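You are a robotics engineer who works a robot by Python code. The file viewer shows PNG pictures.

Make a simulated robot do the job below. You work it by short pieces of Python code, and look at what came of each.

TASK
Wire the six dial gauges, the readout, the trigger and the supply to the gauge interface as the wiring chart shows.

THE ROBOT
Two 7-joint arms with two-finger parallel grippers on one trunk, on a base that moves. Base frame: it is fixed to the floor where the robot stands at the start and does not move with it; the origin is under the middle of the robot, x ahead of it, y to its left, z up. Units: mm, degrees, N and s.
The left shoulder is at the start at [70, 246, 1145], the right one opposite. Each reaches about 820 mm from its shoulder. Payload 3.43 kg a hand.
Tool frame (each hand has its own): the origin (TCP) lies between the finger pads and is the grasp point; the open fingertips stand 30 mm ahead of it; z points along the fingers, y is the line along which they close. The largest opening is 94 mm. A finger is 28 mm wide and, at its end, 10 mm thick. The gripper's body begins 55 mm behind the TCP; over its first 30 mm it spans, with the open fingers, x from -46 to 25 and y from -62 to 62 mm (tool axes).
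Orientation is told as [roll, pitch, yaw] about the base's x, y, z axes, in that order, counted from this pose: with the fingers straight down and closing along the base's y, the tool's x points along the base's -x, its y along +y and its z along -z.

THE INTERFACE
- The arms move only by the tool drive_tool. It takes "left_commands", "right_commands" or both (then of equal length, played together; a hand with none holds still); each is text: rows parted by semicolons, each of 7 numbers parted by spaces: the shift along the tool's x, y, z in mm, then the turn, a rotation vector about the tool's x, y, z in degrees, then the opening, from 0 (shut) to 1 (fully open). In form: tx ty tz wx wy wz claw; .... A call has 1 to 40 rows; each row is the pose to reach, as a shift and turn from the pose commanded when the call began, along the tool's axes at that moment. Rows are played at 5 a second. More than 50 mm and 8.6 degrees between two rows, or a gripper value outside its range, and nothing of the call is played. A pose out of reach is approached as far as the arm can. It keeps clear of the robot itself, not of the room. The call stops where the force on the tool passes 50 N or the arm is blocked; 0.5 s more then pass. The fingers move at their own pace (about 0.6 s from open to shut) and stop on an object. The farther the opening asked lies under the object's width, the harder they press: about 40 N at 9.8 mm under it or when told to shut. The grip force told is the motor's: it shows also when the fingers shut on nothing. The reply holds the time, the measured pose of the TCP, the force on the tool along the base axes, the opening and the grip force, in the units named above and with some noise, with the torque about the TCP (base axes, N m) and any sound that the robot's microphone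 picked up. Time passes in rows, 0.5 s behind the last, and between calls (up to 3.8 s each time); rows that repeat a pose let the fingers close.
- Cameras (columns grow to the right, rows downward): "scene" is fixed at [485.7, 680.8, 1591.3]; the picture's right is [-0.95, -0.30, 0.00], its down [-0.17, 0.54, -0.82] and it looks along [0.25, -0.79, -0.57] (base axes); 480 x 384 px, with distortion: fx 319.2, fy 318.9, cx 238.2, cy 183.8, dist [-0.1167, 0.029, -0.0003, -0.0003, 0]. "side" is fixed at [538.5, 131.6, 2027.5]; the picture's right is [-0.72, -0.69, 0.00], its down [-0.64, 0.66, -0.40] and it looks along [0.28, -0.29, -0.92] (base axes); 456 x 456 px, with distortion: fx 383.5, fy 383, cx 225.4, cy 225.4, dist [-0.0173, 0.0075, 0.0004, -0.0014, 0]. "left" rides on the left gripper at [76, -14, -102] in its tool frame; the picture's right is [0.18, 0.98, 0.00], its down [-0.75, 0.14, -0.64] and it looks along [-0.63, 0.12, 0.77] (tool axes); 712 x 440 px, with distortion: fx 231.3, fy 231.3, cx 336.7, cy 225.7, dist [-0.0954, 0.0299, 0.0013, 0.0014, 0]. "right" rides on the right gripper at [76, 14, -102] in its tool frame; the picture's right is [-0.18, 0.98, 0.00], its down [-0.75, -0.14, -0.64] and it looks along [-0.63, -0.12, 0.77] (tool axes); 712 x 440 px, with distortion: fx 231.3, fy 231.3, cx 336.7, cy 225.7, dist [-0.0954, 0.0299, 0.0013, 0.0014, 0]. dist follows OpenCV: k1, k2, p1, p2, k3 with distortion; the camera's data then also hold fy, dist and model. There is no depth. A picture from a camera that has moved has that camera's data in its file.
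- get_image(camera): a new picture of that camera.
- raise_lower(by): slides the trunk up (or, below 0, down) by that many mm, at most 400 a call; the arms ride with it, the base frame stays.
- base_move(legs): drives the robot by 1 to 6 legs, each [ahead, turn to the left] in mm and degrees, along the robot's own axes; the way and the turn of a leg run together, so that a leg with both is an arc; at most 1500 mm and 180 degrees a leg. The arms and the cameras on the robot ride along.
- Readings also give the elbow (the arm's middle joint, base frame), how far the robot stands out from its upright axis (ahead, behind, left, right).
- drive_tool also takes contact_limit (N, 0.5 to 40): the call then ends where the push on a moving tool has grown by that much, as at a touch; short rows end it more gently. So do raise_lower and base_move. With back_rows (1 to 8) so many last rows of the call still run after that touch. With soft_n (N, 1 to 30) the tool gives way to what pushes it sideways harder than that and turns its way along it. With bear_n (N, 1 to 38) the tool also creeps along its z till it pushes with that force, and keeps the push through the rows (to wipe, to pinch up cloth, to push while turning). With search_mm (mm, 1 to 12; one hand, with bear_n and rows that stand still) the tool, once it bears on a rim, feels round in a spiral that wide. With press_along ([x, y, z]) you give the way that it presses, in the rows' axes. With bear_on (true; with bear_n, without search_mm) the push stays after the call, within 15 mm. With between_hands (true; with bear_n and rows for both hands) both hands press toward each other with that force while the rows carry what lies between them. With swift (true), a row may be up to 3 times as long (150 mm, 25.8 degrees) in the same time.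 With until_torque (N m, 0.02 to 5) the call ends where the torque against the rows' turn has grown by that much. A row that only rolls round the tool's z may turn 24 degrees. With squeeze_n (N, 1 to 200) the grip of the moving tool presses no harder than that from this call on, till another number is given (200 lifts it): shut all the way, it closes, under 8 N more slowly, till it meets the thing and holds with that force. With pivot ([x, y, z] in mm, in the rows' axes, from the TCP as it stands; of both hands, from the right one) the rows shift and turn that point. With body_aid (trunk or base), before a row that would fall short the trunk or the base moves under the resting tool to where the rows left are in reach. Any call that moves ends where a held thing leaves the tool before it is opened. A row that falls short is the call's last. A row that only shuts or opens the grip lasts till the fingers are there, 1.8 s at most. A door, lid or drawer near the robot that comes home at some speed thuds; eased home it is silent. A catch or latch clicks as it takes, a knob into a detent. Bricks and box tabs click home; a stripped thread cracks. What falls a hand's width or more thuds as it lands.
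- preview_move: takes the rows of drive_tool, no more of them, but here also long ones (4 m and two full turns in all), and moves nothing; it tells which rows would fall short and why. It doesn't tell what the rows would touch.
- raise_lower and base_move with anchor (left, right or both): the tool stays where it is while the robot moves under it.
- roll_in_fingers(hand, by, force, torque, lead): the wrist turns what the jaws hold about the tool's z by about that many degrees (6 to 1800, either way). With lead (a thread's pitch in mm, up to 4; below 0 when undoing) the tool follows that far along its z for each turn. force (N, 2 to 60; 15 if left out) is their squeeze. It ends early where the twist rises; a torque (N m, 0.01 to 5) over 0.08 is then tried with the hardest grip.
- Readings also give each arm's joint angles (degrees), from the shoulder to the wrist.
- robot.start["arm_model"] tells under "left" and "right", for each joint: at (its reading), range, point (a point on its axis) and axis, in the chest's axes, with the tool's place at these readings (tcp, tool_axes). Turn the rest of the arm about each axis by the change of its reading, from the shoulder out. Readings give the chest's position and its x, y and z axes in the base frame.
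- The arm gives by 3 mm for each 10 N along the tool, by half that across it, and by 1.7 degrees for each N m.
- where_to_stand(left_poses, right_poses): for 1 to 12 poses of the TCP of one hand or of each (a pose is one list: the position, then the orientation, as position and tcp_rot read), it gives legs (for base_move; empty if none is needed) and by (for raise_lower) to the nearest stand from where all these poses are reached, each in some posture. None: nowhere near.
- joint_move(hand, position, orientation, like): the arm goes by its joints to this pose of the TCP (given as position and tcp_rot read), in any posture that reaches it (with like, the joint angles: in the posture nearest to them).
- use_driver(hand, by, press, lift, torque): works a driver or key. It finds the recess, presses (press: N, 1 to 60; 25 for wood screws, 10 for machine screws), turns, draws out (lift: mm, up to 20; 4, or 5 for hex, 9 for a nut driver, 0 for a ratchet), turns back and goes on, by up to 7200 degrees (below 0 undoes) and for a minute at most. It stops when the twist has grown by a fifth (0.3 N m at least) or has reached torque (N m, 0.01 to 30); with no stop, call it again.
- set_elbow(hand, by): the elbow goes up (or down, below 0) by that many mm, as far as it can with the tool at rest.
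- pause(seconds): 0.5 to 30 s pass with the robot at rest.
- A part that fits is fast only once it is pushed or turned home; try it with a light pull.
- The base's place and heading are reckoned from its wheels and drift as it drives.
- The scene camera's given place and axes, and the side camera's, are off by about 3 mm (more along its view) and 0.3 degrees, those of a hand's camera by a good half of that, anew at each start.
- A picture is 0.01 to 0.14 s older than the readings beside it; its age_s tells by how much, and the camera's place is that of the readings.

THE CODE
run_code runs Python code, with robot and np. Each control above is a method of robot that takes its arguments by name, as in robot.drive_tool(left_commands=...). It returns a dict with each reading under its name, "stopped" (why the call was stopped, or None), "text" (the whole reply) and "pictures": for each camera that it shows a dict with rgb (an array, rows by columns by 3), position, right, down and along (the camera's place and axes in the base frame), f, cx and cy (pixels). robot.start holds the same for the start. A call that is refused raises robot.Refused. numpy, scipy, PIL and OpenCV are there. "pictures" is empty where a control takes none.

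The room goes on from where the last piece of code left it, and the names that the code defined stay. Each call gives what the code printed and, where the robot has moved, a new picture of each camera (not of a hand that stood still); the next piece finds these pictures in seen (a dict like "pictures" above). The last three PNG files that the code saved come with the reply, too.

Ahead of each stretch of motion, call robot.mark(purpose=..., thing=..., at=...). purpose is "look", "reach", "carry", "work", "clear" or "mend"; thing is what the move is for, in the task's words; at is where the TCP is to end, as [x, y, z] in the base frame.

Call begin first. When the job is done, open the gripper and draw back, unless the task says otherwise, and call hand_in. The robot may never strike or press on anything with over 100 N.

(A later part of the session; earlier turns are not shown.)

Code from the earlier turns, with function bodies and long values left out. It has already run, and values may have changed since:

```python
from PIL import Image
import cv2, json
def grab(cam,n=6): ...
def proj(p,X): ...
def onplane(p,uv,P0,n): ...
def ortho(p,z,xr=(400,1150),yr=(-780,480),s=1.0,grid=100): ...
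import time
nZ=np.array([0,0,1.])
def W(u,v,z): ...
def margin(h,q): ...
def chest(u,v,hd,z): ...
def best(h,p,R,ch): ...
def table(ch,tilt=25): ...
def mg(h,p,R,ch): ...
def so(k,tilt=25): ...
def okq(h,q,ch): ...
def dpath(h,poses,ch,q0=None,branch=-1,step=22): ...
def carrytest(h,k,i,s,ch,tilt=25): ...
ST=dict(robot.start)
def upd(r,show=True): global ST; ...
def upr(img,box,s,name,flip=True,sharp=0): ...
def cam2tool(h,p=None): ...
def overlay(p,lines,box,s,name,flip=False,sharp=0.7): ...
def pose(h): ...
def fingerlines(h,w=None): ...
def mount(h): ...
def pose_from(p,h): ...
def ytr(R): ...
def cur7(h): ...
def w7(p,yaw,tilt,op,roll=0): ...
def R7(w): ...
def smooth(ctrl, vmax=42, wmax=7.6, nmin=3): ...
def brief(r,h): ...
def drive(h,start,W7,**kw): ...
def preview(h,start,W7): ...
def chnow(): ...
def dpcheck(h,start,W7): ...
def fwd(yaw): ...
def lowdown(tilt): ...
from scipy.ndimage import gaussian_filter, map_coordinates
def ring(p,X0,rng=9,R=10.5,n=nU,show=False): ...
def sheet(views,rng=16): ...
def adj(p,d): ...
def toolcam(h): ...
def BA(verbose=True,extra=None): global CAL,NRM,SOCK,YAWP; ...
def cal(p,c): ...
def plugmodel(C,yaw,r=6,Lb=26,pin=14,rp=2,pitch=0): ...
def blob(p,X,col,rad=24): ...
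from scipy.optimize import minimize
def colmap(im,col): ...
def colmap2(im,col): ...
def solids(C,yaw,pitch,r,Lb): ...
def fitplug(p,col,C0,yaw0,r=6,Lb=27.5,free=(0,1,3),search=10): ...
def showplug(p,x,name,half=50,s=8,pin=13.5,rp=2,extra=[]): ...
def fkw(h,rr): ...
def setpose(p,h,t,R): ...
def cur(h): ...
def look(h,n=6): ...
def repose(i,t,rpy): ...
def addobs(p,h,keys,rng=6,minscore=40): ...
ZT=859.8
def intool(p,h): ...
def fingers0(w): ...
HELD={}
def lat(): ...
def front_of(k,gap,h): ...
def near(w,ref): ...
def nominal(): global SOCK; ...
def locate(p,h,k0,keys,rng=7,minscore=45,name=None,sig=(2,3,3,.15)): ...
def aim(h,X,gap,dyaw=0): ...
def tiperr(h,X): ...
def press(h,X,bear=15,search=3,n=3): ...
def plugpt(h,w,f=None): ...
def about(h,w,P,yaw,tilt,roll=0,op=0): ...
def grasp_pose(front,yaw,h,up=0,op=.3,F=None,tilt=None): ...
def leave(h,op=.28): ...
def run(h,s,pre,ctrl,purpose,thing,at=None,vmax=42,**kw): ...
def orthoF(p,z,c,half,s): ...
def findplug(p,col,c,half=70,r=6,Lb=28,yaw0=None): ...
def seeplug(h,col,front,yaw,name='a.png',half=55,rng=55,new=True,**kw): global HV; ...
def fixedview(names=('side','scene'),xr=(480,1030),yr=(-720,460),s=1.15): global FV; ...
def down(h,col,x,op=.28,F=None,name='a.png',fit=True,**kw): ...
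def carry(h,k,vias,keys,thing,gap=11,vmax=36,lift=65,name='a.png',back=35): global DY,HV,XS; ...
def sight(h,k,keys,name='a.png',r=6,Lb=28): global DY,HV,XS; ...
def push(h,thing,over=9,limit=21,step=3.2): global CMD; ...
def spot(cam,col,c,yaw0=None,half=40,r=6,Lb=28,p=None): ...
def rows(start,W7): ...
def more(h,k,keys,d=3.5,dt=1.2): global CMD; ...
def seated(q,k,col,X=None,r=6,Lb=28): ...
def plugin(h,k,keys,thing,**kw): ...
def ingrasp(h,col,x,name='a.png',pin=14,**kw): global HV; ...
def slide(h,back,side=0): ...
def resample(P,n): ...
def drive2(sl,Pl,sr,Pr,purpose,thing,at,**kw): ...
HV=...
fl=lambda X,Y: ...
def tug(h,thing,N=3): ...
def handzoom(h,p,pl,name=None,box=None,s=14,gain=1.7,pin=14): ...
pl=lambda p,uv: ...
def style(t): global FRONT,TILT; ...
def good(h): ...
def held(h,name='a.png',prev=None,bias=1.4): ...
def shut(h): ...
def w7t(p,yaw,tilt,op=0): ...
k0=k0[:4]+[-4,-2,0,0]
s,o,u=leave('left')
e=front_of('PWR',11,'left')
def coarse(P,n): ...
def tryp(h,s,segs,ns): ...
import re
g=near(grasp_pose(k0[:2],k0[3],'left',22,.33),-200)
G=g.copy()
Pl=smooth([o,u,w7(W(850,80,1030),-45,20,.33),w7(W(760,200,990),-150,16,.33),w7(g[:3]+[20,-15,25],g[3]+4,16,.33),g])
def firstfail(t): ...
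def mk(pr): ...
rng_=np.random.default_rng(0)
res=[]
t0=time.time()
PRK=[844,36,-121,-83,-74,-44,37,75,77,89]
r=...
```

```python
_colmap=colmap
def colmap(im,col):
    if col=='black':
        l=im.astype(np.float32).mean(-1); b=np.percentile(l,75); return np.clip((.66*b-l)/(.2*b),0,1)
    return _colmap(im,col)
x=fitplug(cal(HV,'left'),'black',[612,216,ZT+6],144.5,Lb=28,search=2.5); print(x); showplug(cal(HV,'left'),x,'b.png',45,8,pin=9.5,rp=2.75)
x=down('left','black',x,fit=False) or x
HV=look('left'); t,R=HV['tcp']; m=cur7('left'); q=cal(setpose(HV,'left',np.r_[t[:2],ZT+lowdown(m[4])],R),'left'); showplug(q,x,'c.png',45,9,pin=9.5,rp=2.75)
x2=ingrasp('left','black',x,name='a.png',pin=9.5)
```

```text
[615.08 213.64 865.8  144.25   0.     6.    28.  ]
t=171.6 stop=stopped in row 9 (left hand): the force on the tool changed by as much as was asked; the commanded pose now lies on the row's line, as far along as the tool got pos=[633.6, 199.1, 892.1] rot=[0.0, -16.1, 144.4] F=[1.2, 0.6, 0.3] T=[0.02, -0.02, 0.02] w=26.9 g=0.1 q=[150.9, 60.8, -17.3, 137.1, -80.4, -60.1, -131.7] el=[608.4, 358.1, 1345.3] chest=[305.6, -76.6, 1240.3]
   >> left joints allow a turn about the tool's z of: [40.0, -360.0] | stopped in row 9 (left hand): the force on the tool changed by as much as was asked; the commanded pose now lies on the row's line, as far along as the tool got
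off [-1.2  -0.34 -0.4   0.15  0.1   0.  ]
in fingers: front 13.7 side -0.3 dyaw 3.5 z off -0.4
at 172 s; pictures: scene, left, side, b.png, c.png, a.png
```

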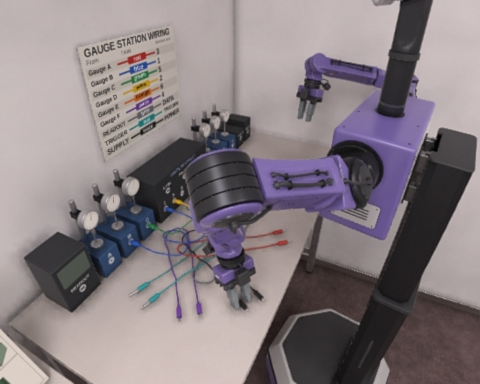

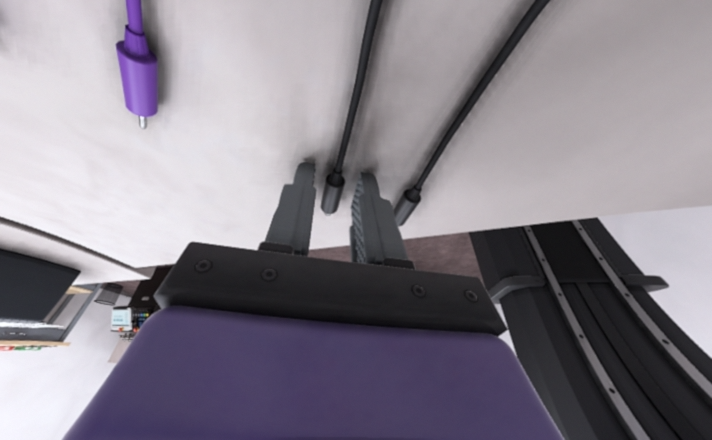

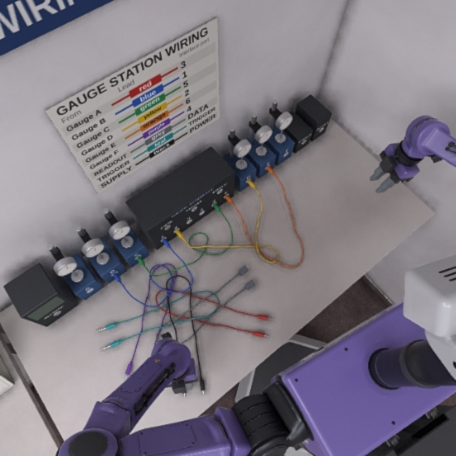

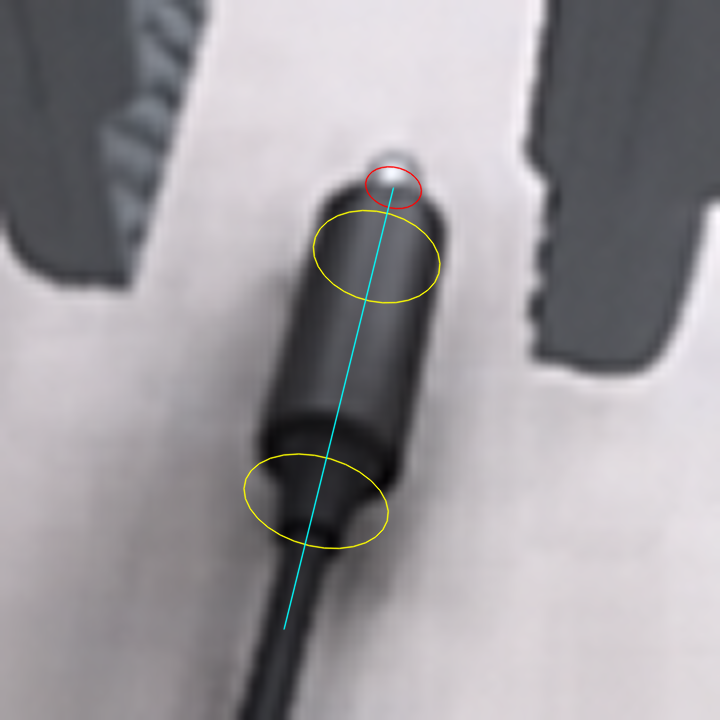

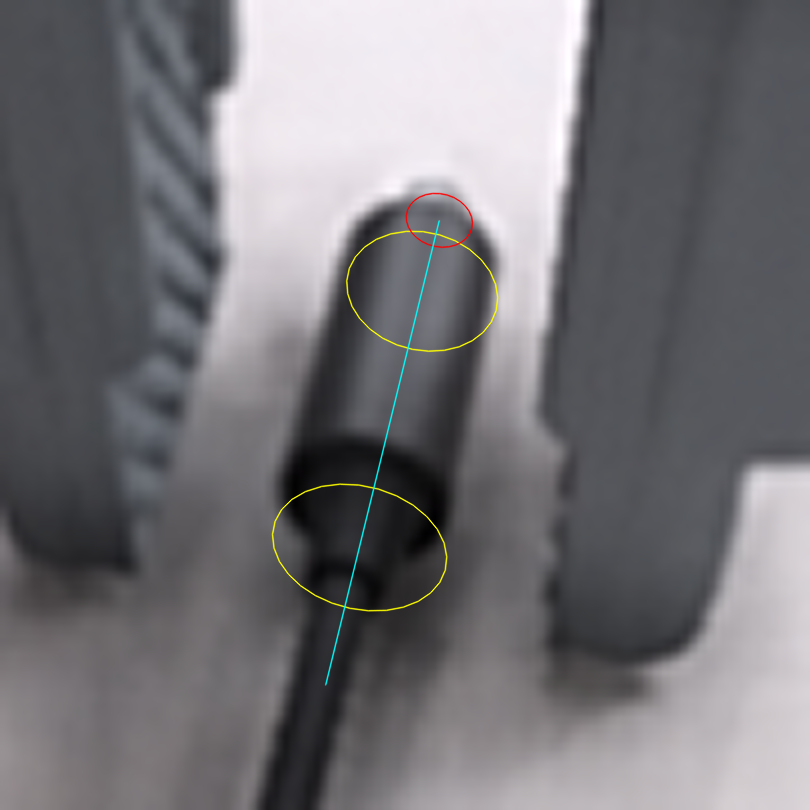

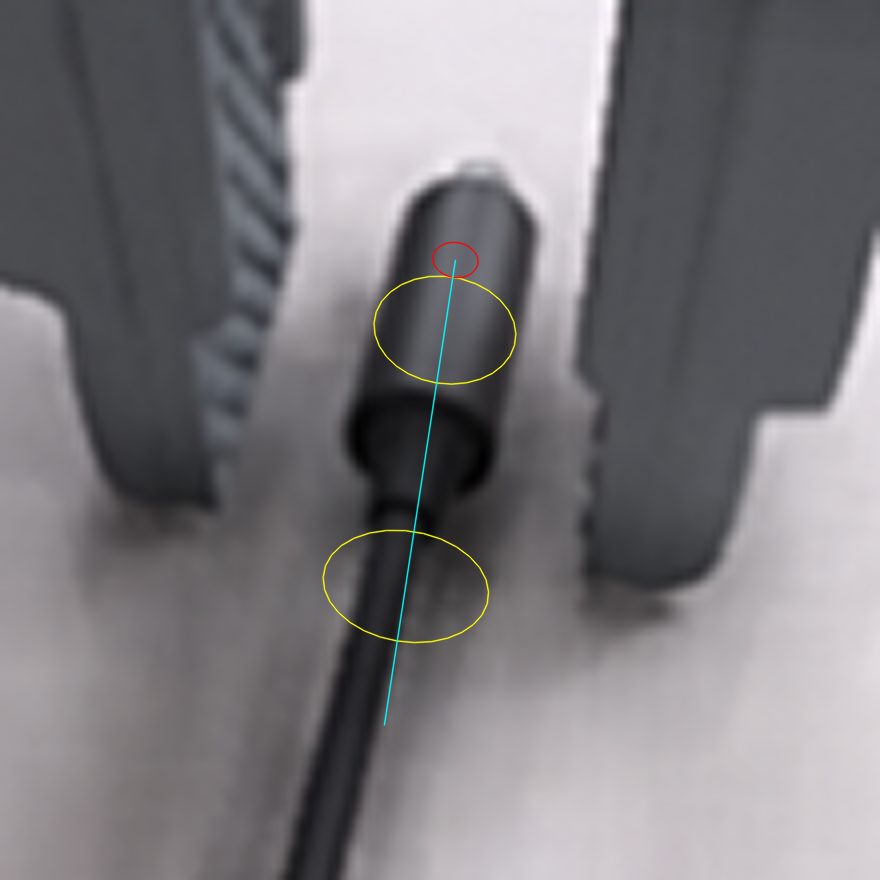

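```python
_fitplug=fitplug
def edgefit(p,C0,yaw0,r=6,Lb=28,search=6):
    im=cv2.GaussianBlur(np.log(p['f32'].mean(-1)+15),(0,0),.5)
    def score(v):
        C=np.array(C0,float)+fwd(yaw0)*v[0]+np.cross(nZ,fwd(yaw0))*v[1]; yaw=yaw0+v[2]
        U=proj(p,solids(C,yaw,0,r,Lb)[0]); Hh=cv2.convexHull(U.astype(np.float32))[:,0].astype(float); Hh=np.vstack([Hh,Hh[:1]])
        sl=np.r_[0,np.cumsum(np.linalg.norm(np.diff(Hh,axis=0),axis=1))]; t=np.linspace(0,sl[-1],120,endpoint=False)
        B=np.stack([np.interp(t,sl,Hh[:,0]),np.interp(t,sl,Hh[:,1])],1); T=np.roll(B,-1,0)-np.roll(B,1,0); N=np.stack([T[:,1],-T[:,0]],1); N/=np.linalg.norm(N,axis=1)[:,None]
        N*=np.sign(((B-B.mean(0))*N).sum()); a=proj(p,[C,C-fwd(yaw)*Lb]); ax=(a[0]-a[1])/np.linalg.norm(a[0]-a[1]); c=N@ax
        w=np.where(c>.3,2.5,1.)*(c>-.75); S=lambda Q:map_coordinates(im,[Q[:,1],Q[:,0]],order=1,mode='nearest')
        return -(w*(S(B+N*.9)-S(B-N*.9))).sum()/w.sum()
    bs=min((score([a,b,0]),a,b) for a in np.arange(-search*2,search*2+.1,1.5) for b in np.arange(-search,search+.1,1)); v=np.r_[bs[1:],0]
    v=minimize(score,v,method='Nelder-Mead',options=dict(initial_simplex=v+np.vstack([np.zeros(3),np.diag([1,.6,2])]),xatol=.03,fatol=1e-4)).x
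    return np.r_[np.array(C0,float)+fwd(yaw0)*v[0]+np.cross(nZ,fwd(yaw0))*v[1],yaw0+v[2],0,r,Lb]
def fitplug(p,col,C0,yaw0,r=6,Lb=28,free=(0,1,3),search=10):
    if col=='black': return edgefit(p,C0,yaw0,r,Lb,min(search,5))
    return _fitplug(p,col,C0,yaw0,r,Lb,free,search)
x=ingrasp('left','black',x,name='b.png',pin=9.5)
d=23.8-(HELD['left']['front']-.4); print(d)
if -6<d<-2:
    robot.mark(purpose='reach',thing='black lead plug',at=[round(float(v),1) for v in np.array(ST['left_position'])-fwd(x[3])*d])
    slide('left',d,-.3); x=ingrasp('left','black',x,name='c.png',pin=9.5)
    if good('left'): a=shut('left'); Image.fromarray(a).save('a.png'); AK=a
```

```text
in fingers: front 28.2 side -0.5 dyaw 0.2 z off -0.4
-4.363260910723795
t=173.2 stop=stopped in row 5 (left hand): the force on the tool changed by as much as was asked; the commanded pose now lies on the row's line, as far along as the tool got pos=[630.0, 201.9, 892.8] rot=[0.1, -16.1, 144.4] F=[0.7, 0.0, 0.6] T=[-0.03, 0.01, 0.03] w=26.9 g=0.1 q=[151.8, 60.3, -19.0, 137.6, -81.0, -59.1, -132.1] el=[604.1, 357.6, 1349.0] chest=[305.7, -76.7, 1240.3]
   >> left joints allow a turn about the tool's z of: [40.0, -360.0] | stopped in row 5 (left hand): the force on the tool changed by as much as was asked; the commanded pose now lies on the row's line, as far along as the tool got
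in fingers: front 23.9 side 0.4 dyaw 0.1 z off 0.3
t=173.9 stop=None pos=[630.2, 201.9, 892.8] rot=[0.0, -16.1, 144.4] F=[0.4, 1.2, 0.0] T=[0.02, -0.02, -0.02] w=11.4 g=40.2 q=[151.8, 60.3, -18.9, 137.5, -81.0, -59.1, -132.1] el=[604.1, 357.6, 1349.0] chest=[305.7, -76.5, 1240.4]
   >> left joints allow a turn about the tool's z of: [40.0, -360.0]
at 174 s; pictures: scene, left, side, b.png, c.png, a.png
```

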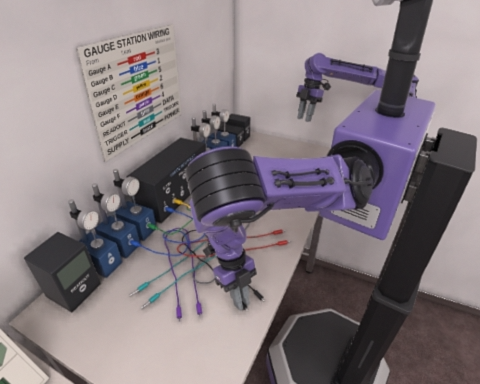

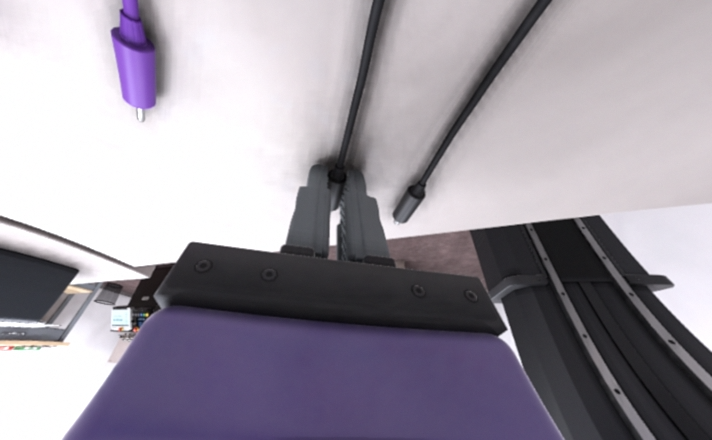

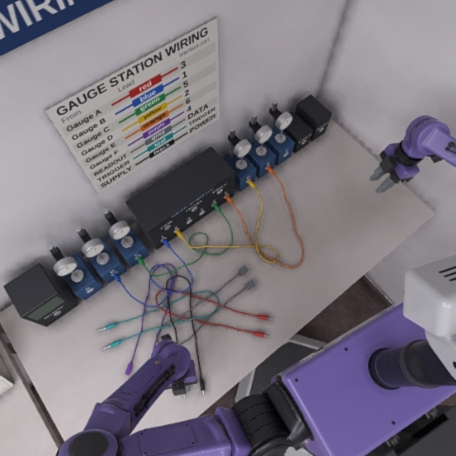

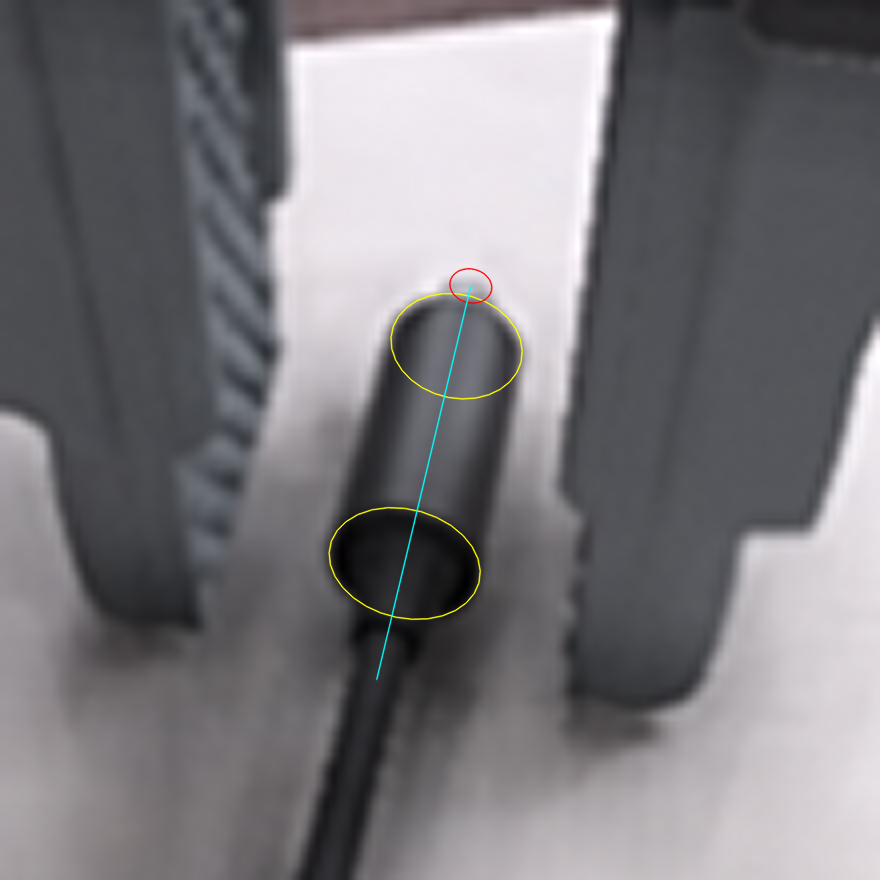

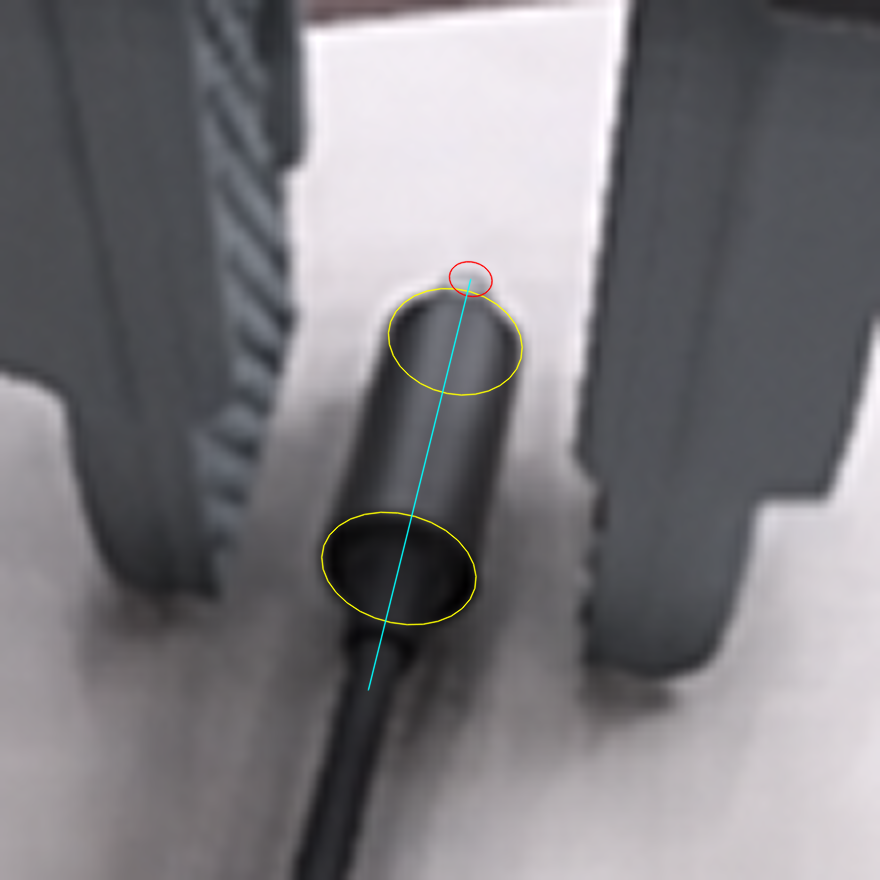

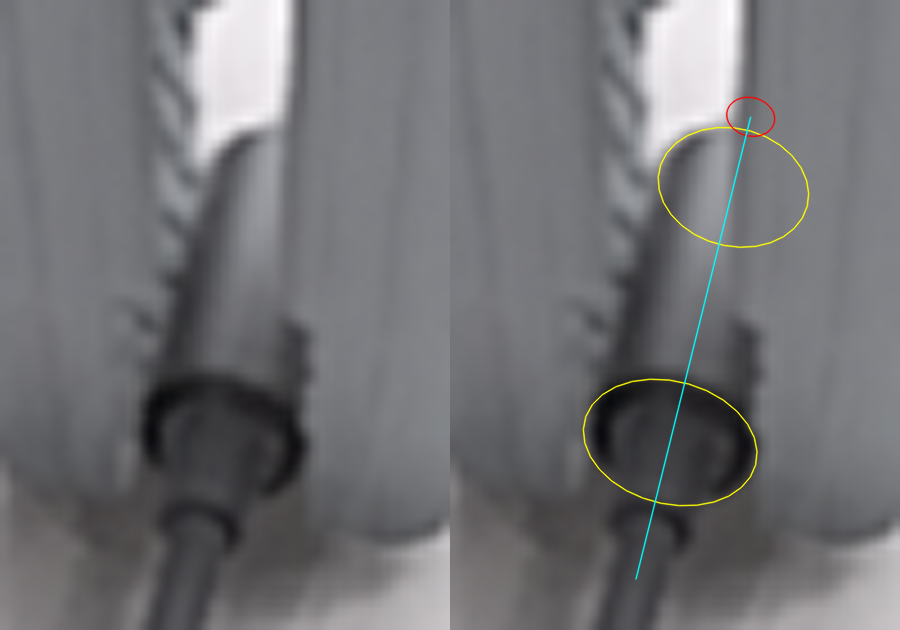

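```python
HELD['left']['front']=23.9; G=cur7('left'); G[6]=0; e=front_of('PWR',11,'left')
up,tr,dn=mk(PRK); t=tryp('left',G,[up,tr,dn],[22,6,11])
i=int(np.argmax(up[:,2]>1390)); print(len(up),i)
if firstfail(t)>28:
    robot.mark(purpose='carry',thing='black lead, drawn up out of the other leads',at=[round(float(v),1) for v in up[-1][:3]])
    P=list(up[:i])+[up[i-1]*.4+up[i]*.6,up[i]]
    r=drive('left',G,P)
    sc=grab('scene',8); sd=grab('side',8)
    upr(sc['f32'],(110,90,320,330),5,'a.png',flip=False,sharp=.6); upr(sd['f32'],(80,210,300,410),5,'b.png',flip=False,sharp=.6)
```

```text
[22, 28, 39] every row is in reach
32 22
t=179.5 stop=None pos=[841.8, 33.3, 1393.0] rot=[0.3, -74.5, -81.7] F=[-0.9, -0.4, -1.2] T=[0.03, 0.0, 0.0] w=11.4 g=40.2 q=[165.6, 79.5, 41.5, 105.3, -4.8, -64.1, -29.7] el=[565.5, 396.3, 1305.8] chest=[304.1, -75.5, 1243.1]
   >> left joints allow a turn about the tool's z of: [140.0, -200.0]
at 180 s; pictures: scene, left, side, a.png, b.png
```

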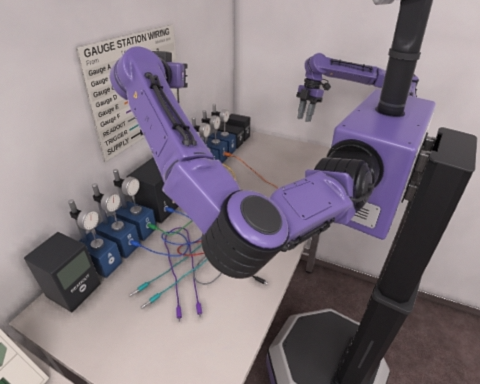

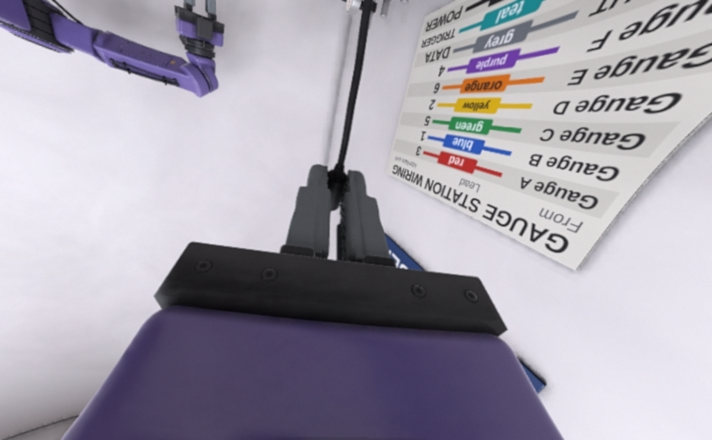

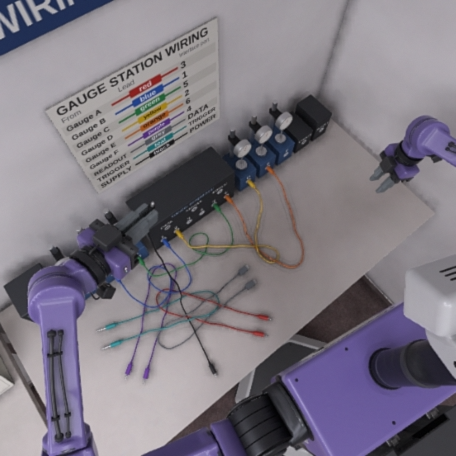

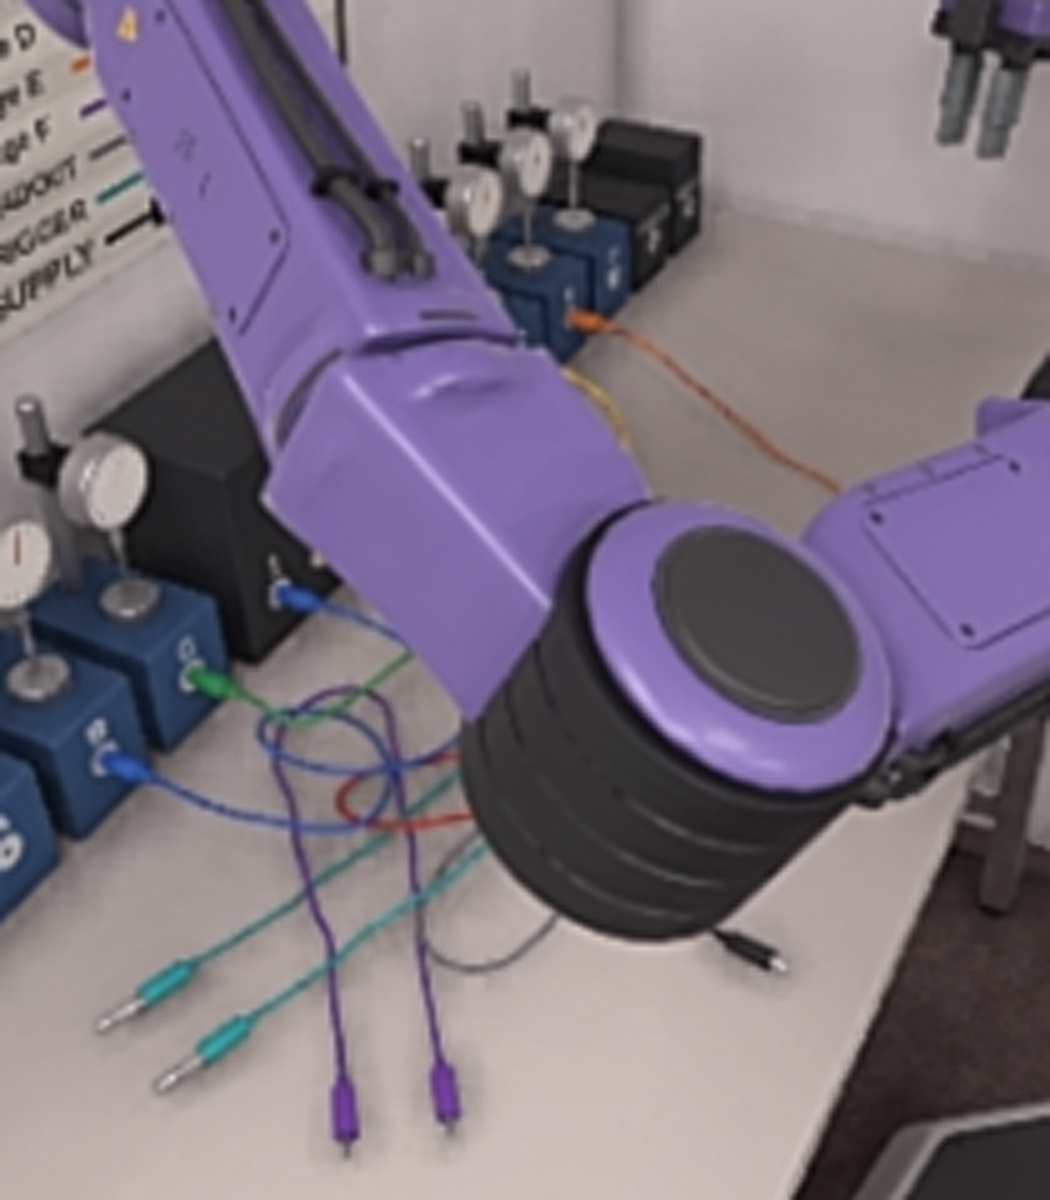

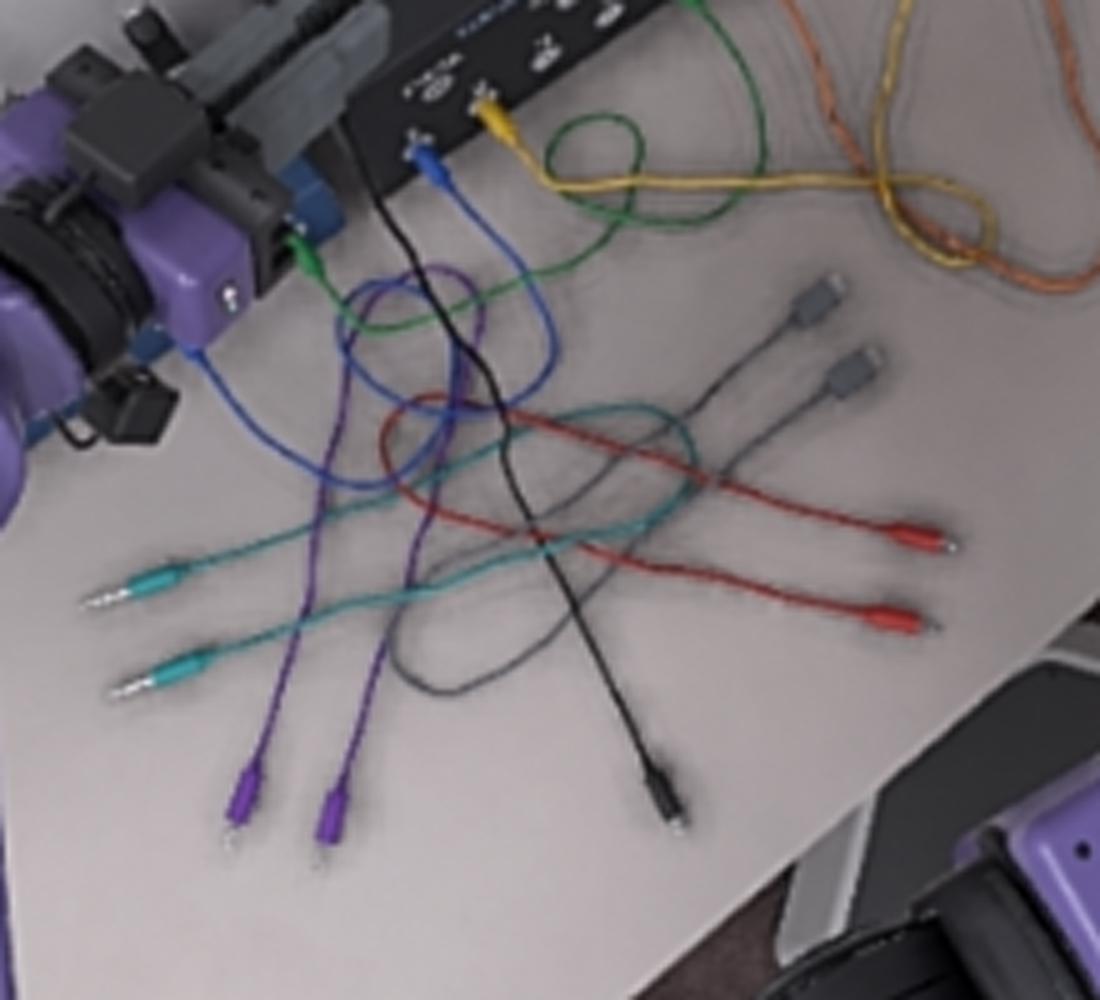

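```python
s=cur7('left'); s[6]=0; top=up[-1].copy()
P=smooth([s,w7t([825,45,1520],-74,80),top],vmax=34)
if preview('left',s,P):
    r=drive('left',s,P)
    sc=grab('scene',8); sd=grab('side',8)
    upr(sc['f32'],(110,90,320,330),5,'a.png',flip=False,sharp=.6); upr(sd['f32'],(80,210,300,410),5,'b.png',flip=False,sharp=.6)
```

```text
preview 12 rows: every row is in reach
t=182.6 stop=None pos=[813.2, 36.8, 1678.4] rot=[-0.8, -89.0, -43.6] F=[0.8, 0.2, 0.2] T=[0.03, 0.03, -0.01] w=11.4 g=40.0 q=[154.9, 57.6, 89.3, 85.5, -55.4, -67.1, 34.9] el=[586.5, 333.5, 1404.3] chest=[306.9, -76.8, 1240.0]
   >> left joints allow a turn about the tool's z of: [210.0, -140.0]
at 183 s; pictures: scene, left, side, a.png, b.png
```

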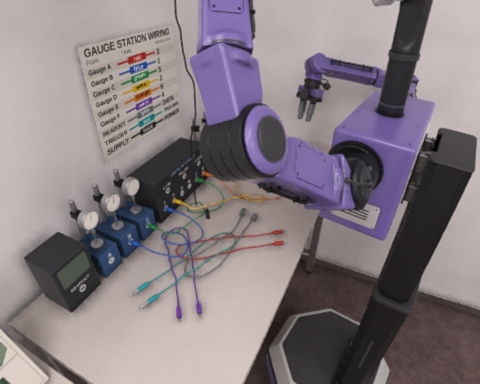

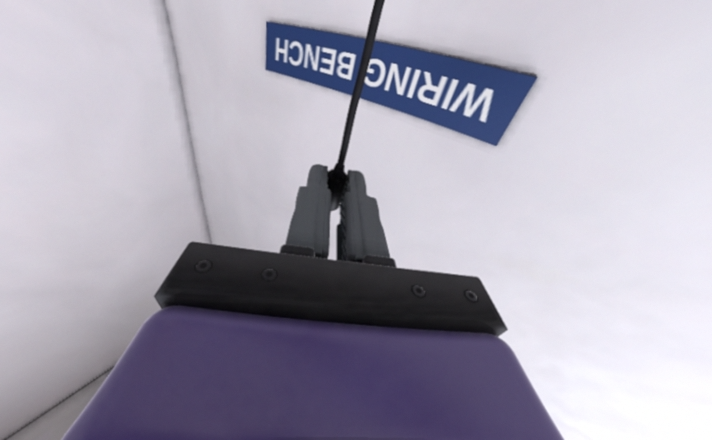

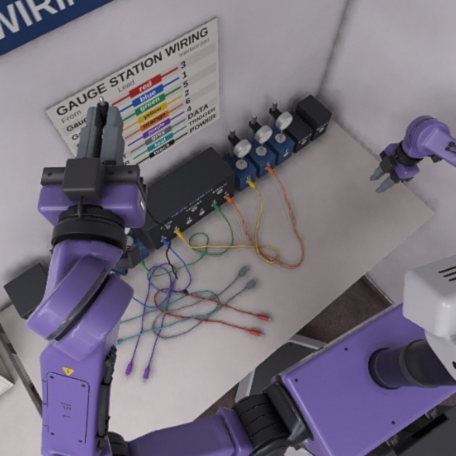

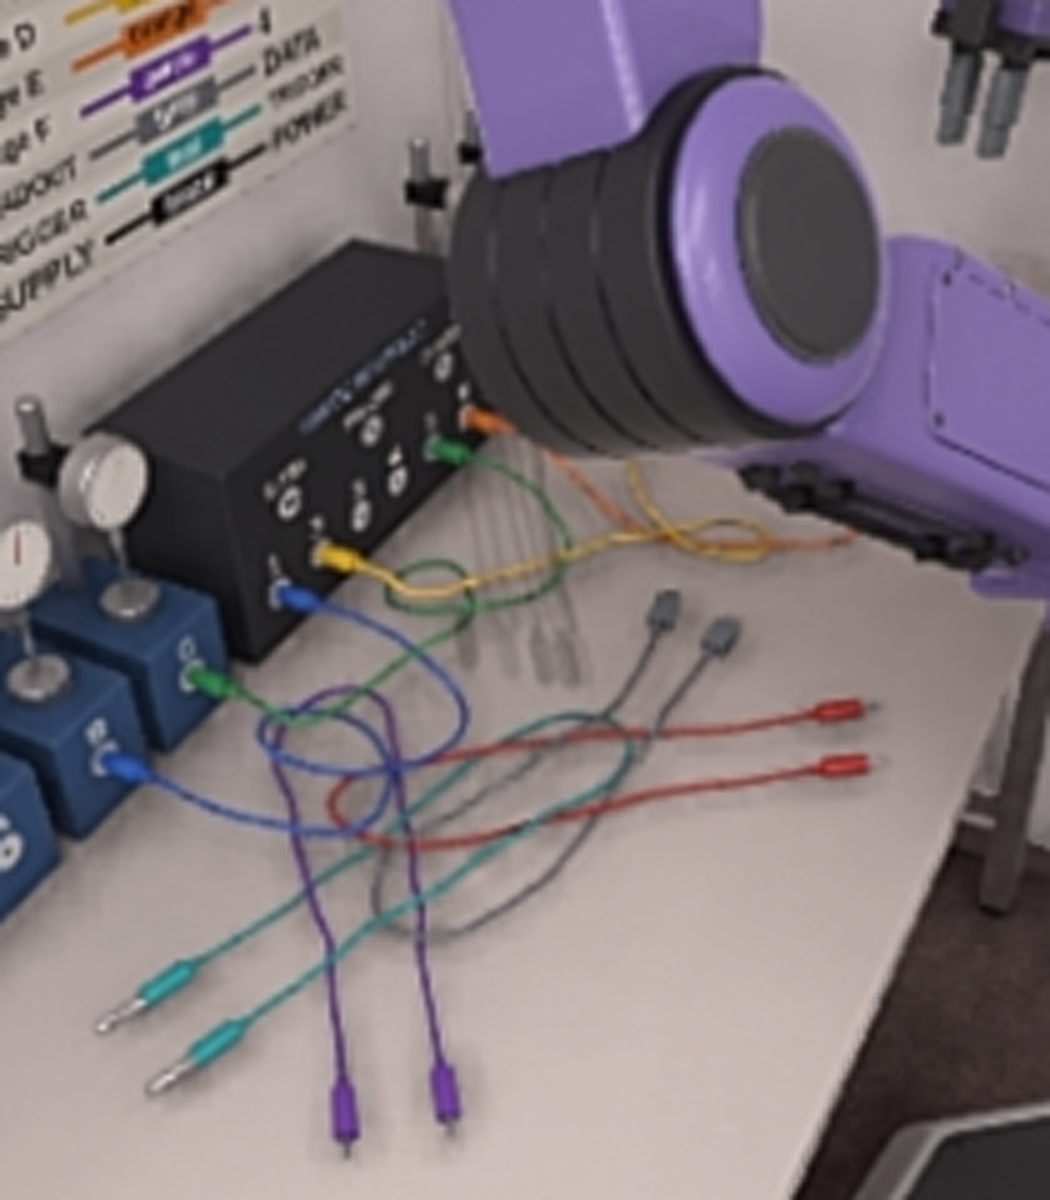

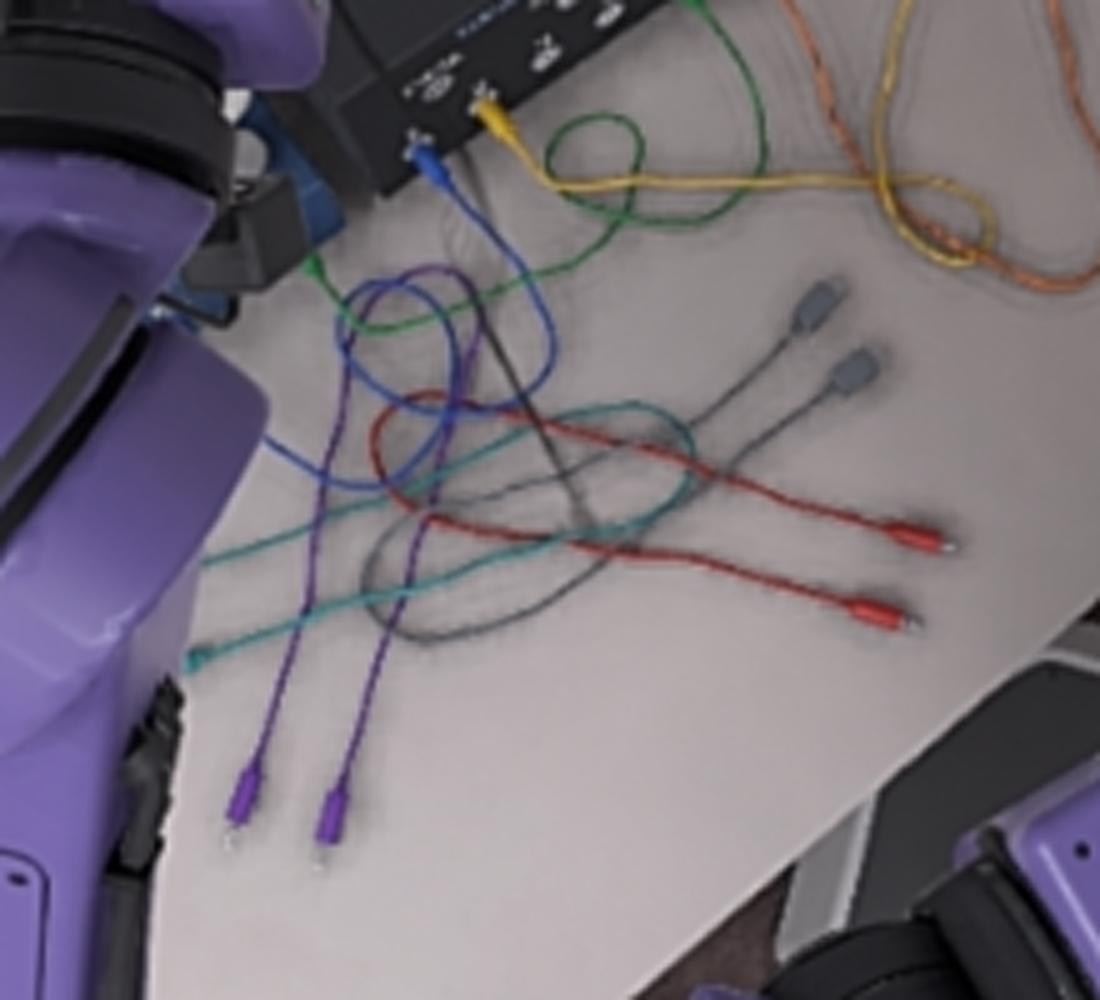

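```python
def gentle(ctrl,n):
    D=smooth(ctrl,vmax=3,wmax=1); dl=np.r_[0,np.cumsum(np.linalg.norm(np.diff(np.vstack([ctrl[0],D])[:,:3],axis=0),axis=1))]; D=np.vstack([ctrl[0],D])
    t=np.arange(1,n+1)/n; sm=t-np.sin(2*np.pi*t)/(2*np.pi)
    return np.stack([np.interp(sm*dl[-1],dl,D[:,j]) for j in range(7)],1)
s=cur7('left'); s[6]=0
tr=gentle([s,w7t([720,-170,1690],-65,91),w7t([595,-380,1635],-85,92)],21)
dn=smooth([tr[-1],w7t([595,-385,1585],-85,90),w7t([740,-470,1400],-65,75),w7t([850,-400,1200],-40,45),w7t(e[:3]-NRM*55+[0,-10,60],-10,18),e],vmax=38)
print(np.linalg.norm(np.diff(tr[:,:3],axis=0),axis=1).max()); t=tryp('left',s,[tr,dn],[12,27])
if firstfail(t)==99:
    robot.mark(purpose='carry',thing='black lead to the POWER port',at=[round(float(v),1) for v in front_of('PWR',-9.5,'left')[:3]])
    r=drive('left',s,tr)
```

```text
45.07470284318812
[12, 36] every row is in reach
t=191.6 stop=None pos=[593.0, -381.1, 1634.7] rot=[-173.5, -88.3, 88.7] F=[-0.3, 0.3, -0.3] T=[0.01, -0.01, 0.01] w=11.4 g=40.1 q=[146.7, 9.7, 94.3, 77.1, -63.7, -27.1, 39.8] el=[601.9, 108.5, 1483.2] chest=[304.4, -76.0, 1240.6]
   >> left joints allow a turn about the tool's z of: [220.0, -200.0]
at 192 s; pictures: scene, left, side
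```

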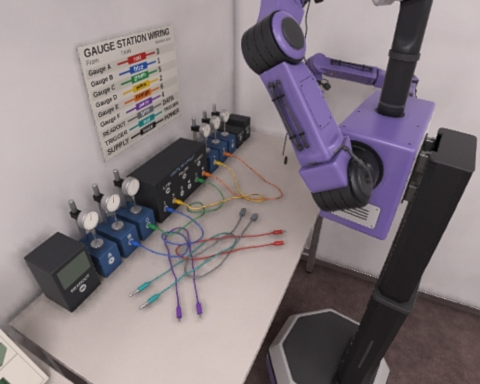

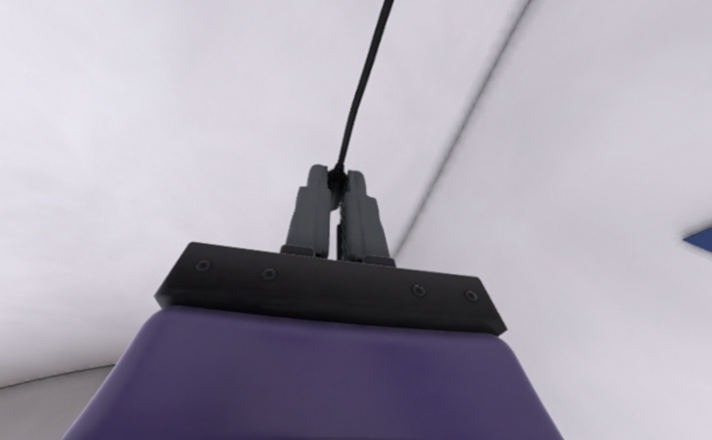

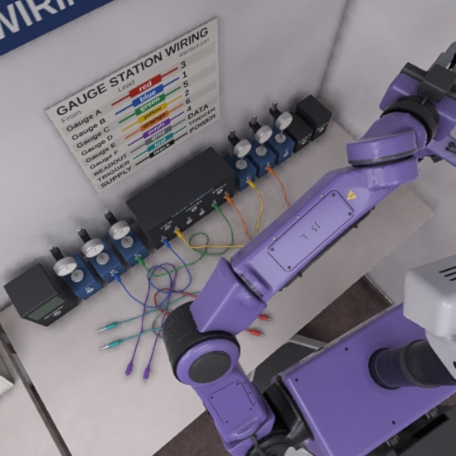

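```python
print(onplane(cal(seen['scene'],'scene'),(285,163),[0,-405,0],np.array([0,1.,0])), cur7('left'))
s=cur7('left'); s[6]=0
r=run('left',s,[],[s,w7t([598,-385,1580],-85,90),w7t([740,-470,1400],-65,75),w7t([850,-400,1200],-40,45),w7t(e[:3]-NRM*55+[0,-10,60],-10,18),e],'carry','black lead plug to the POWER port',at=front_of('PWR',-9.5,'left')[:3],vmax=34)
if r:
    sight('left','PWR',['3','4','TRIG','DATA','F','T','S','A'],name=None); held('left',prev=AK,bias=0)
    fixedview(('side','scene'),xr=(440,960),yr=(-700,100),s=1.2).save('c.png')
```

```text
[ 638.3  -405.    944.61] [ 593.   -381.1  1634.7   -84.8    91.69   -0.19    0.  ]
preview 27 rows: every row is in reach
t=201.3 stop=None pos=[905.5, -268.0, 993.8] rot=[-0.1, -16.1, -8.1] F=[-0.2, 0.4, -0.1] T=[-0.01, 0.0, 0.0] w=11.4 g=40.2 q=[107.9, -7.2, 42.4, 57.8, -42.2, -63.9, 80.1] el=[694.0, 4.1, 1309.0] chest=[305.8, -77.2, 1240.8]
   >> left joints allow a turn about the tool's z of: [260.0, -100.0]
landed off by [ 3.8  -1.27  2.18 -0.15  0.   -0.1 ]
locate PWR from ['3', '4', 'TRIG', 'DATA'] du dv dz dyaw [0.11 0.65 0.04 0.04] sd [0.55 0.41 0.39 0.13] res px [ 0.09 -0.09  0.07 -0.05 -0.09  0.01 -0.05  0.12]
tip in/left/up [-7.18 -1.51  2.14]
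at 203 s; pictures: scene, left, side, b.png, a.png, c.png
```

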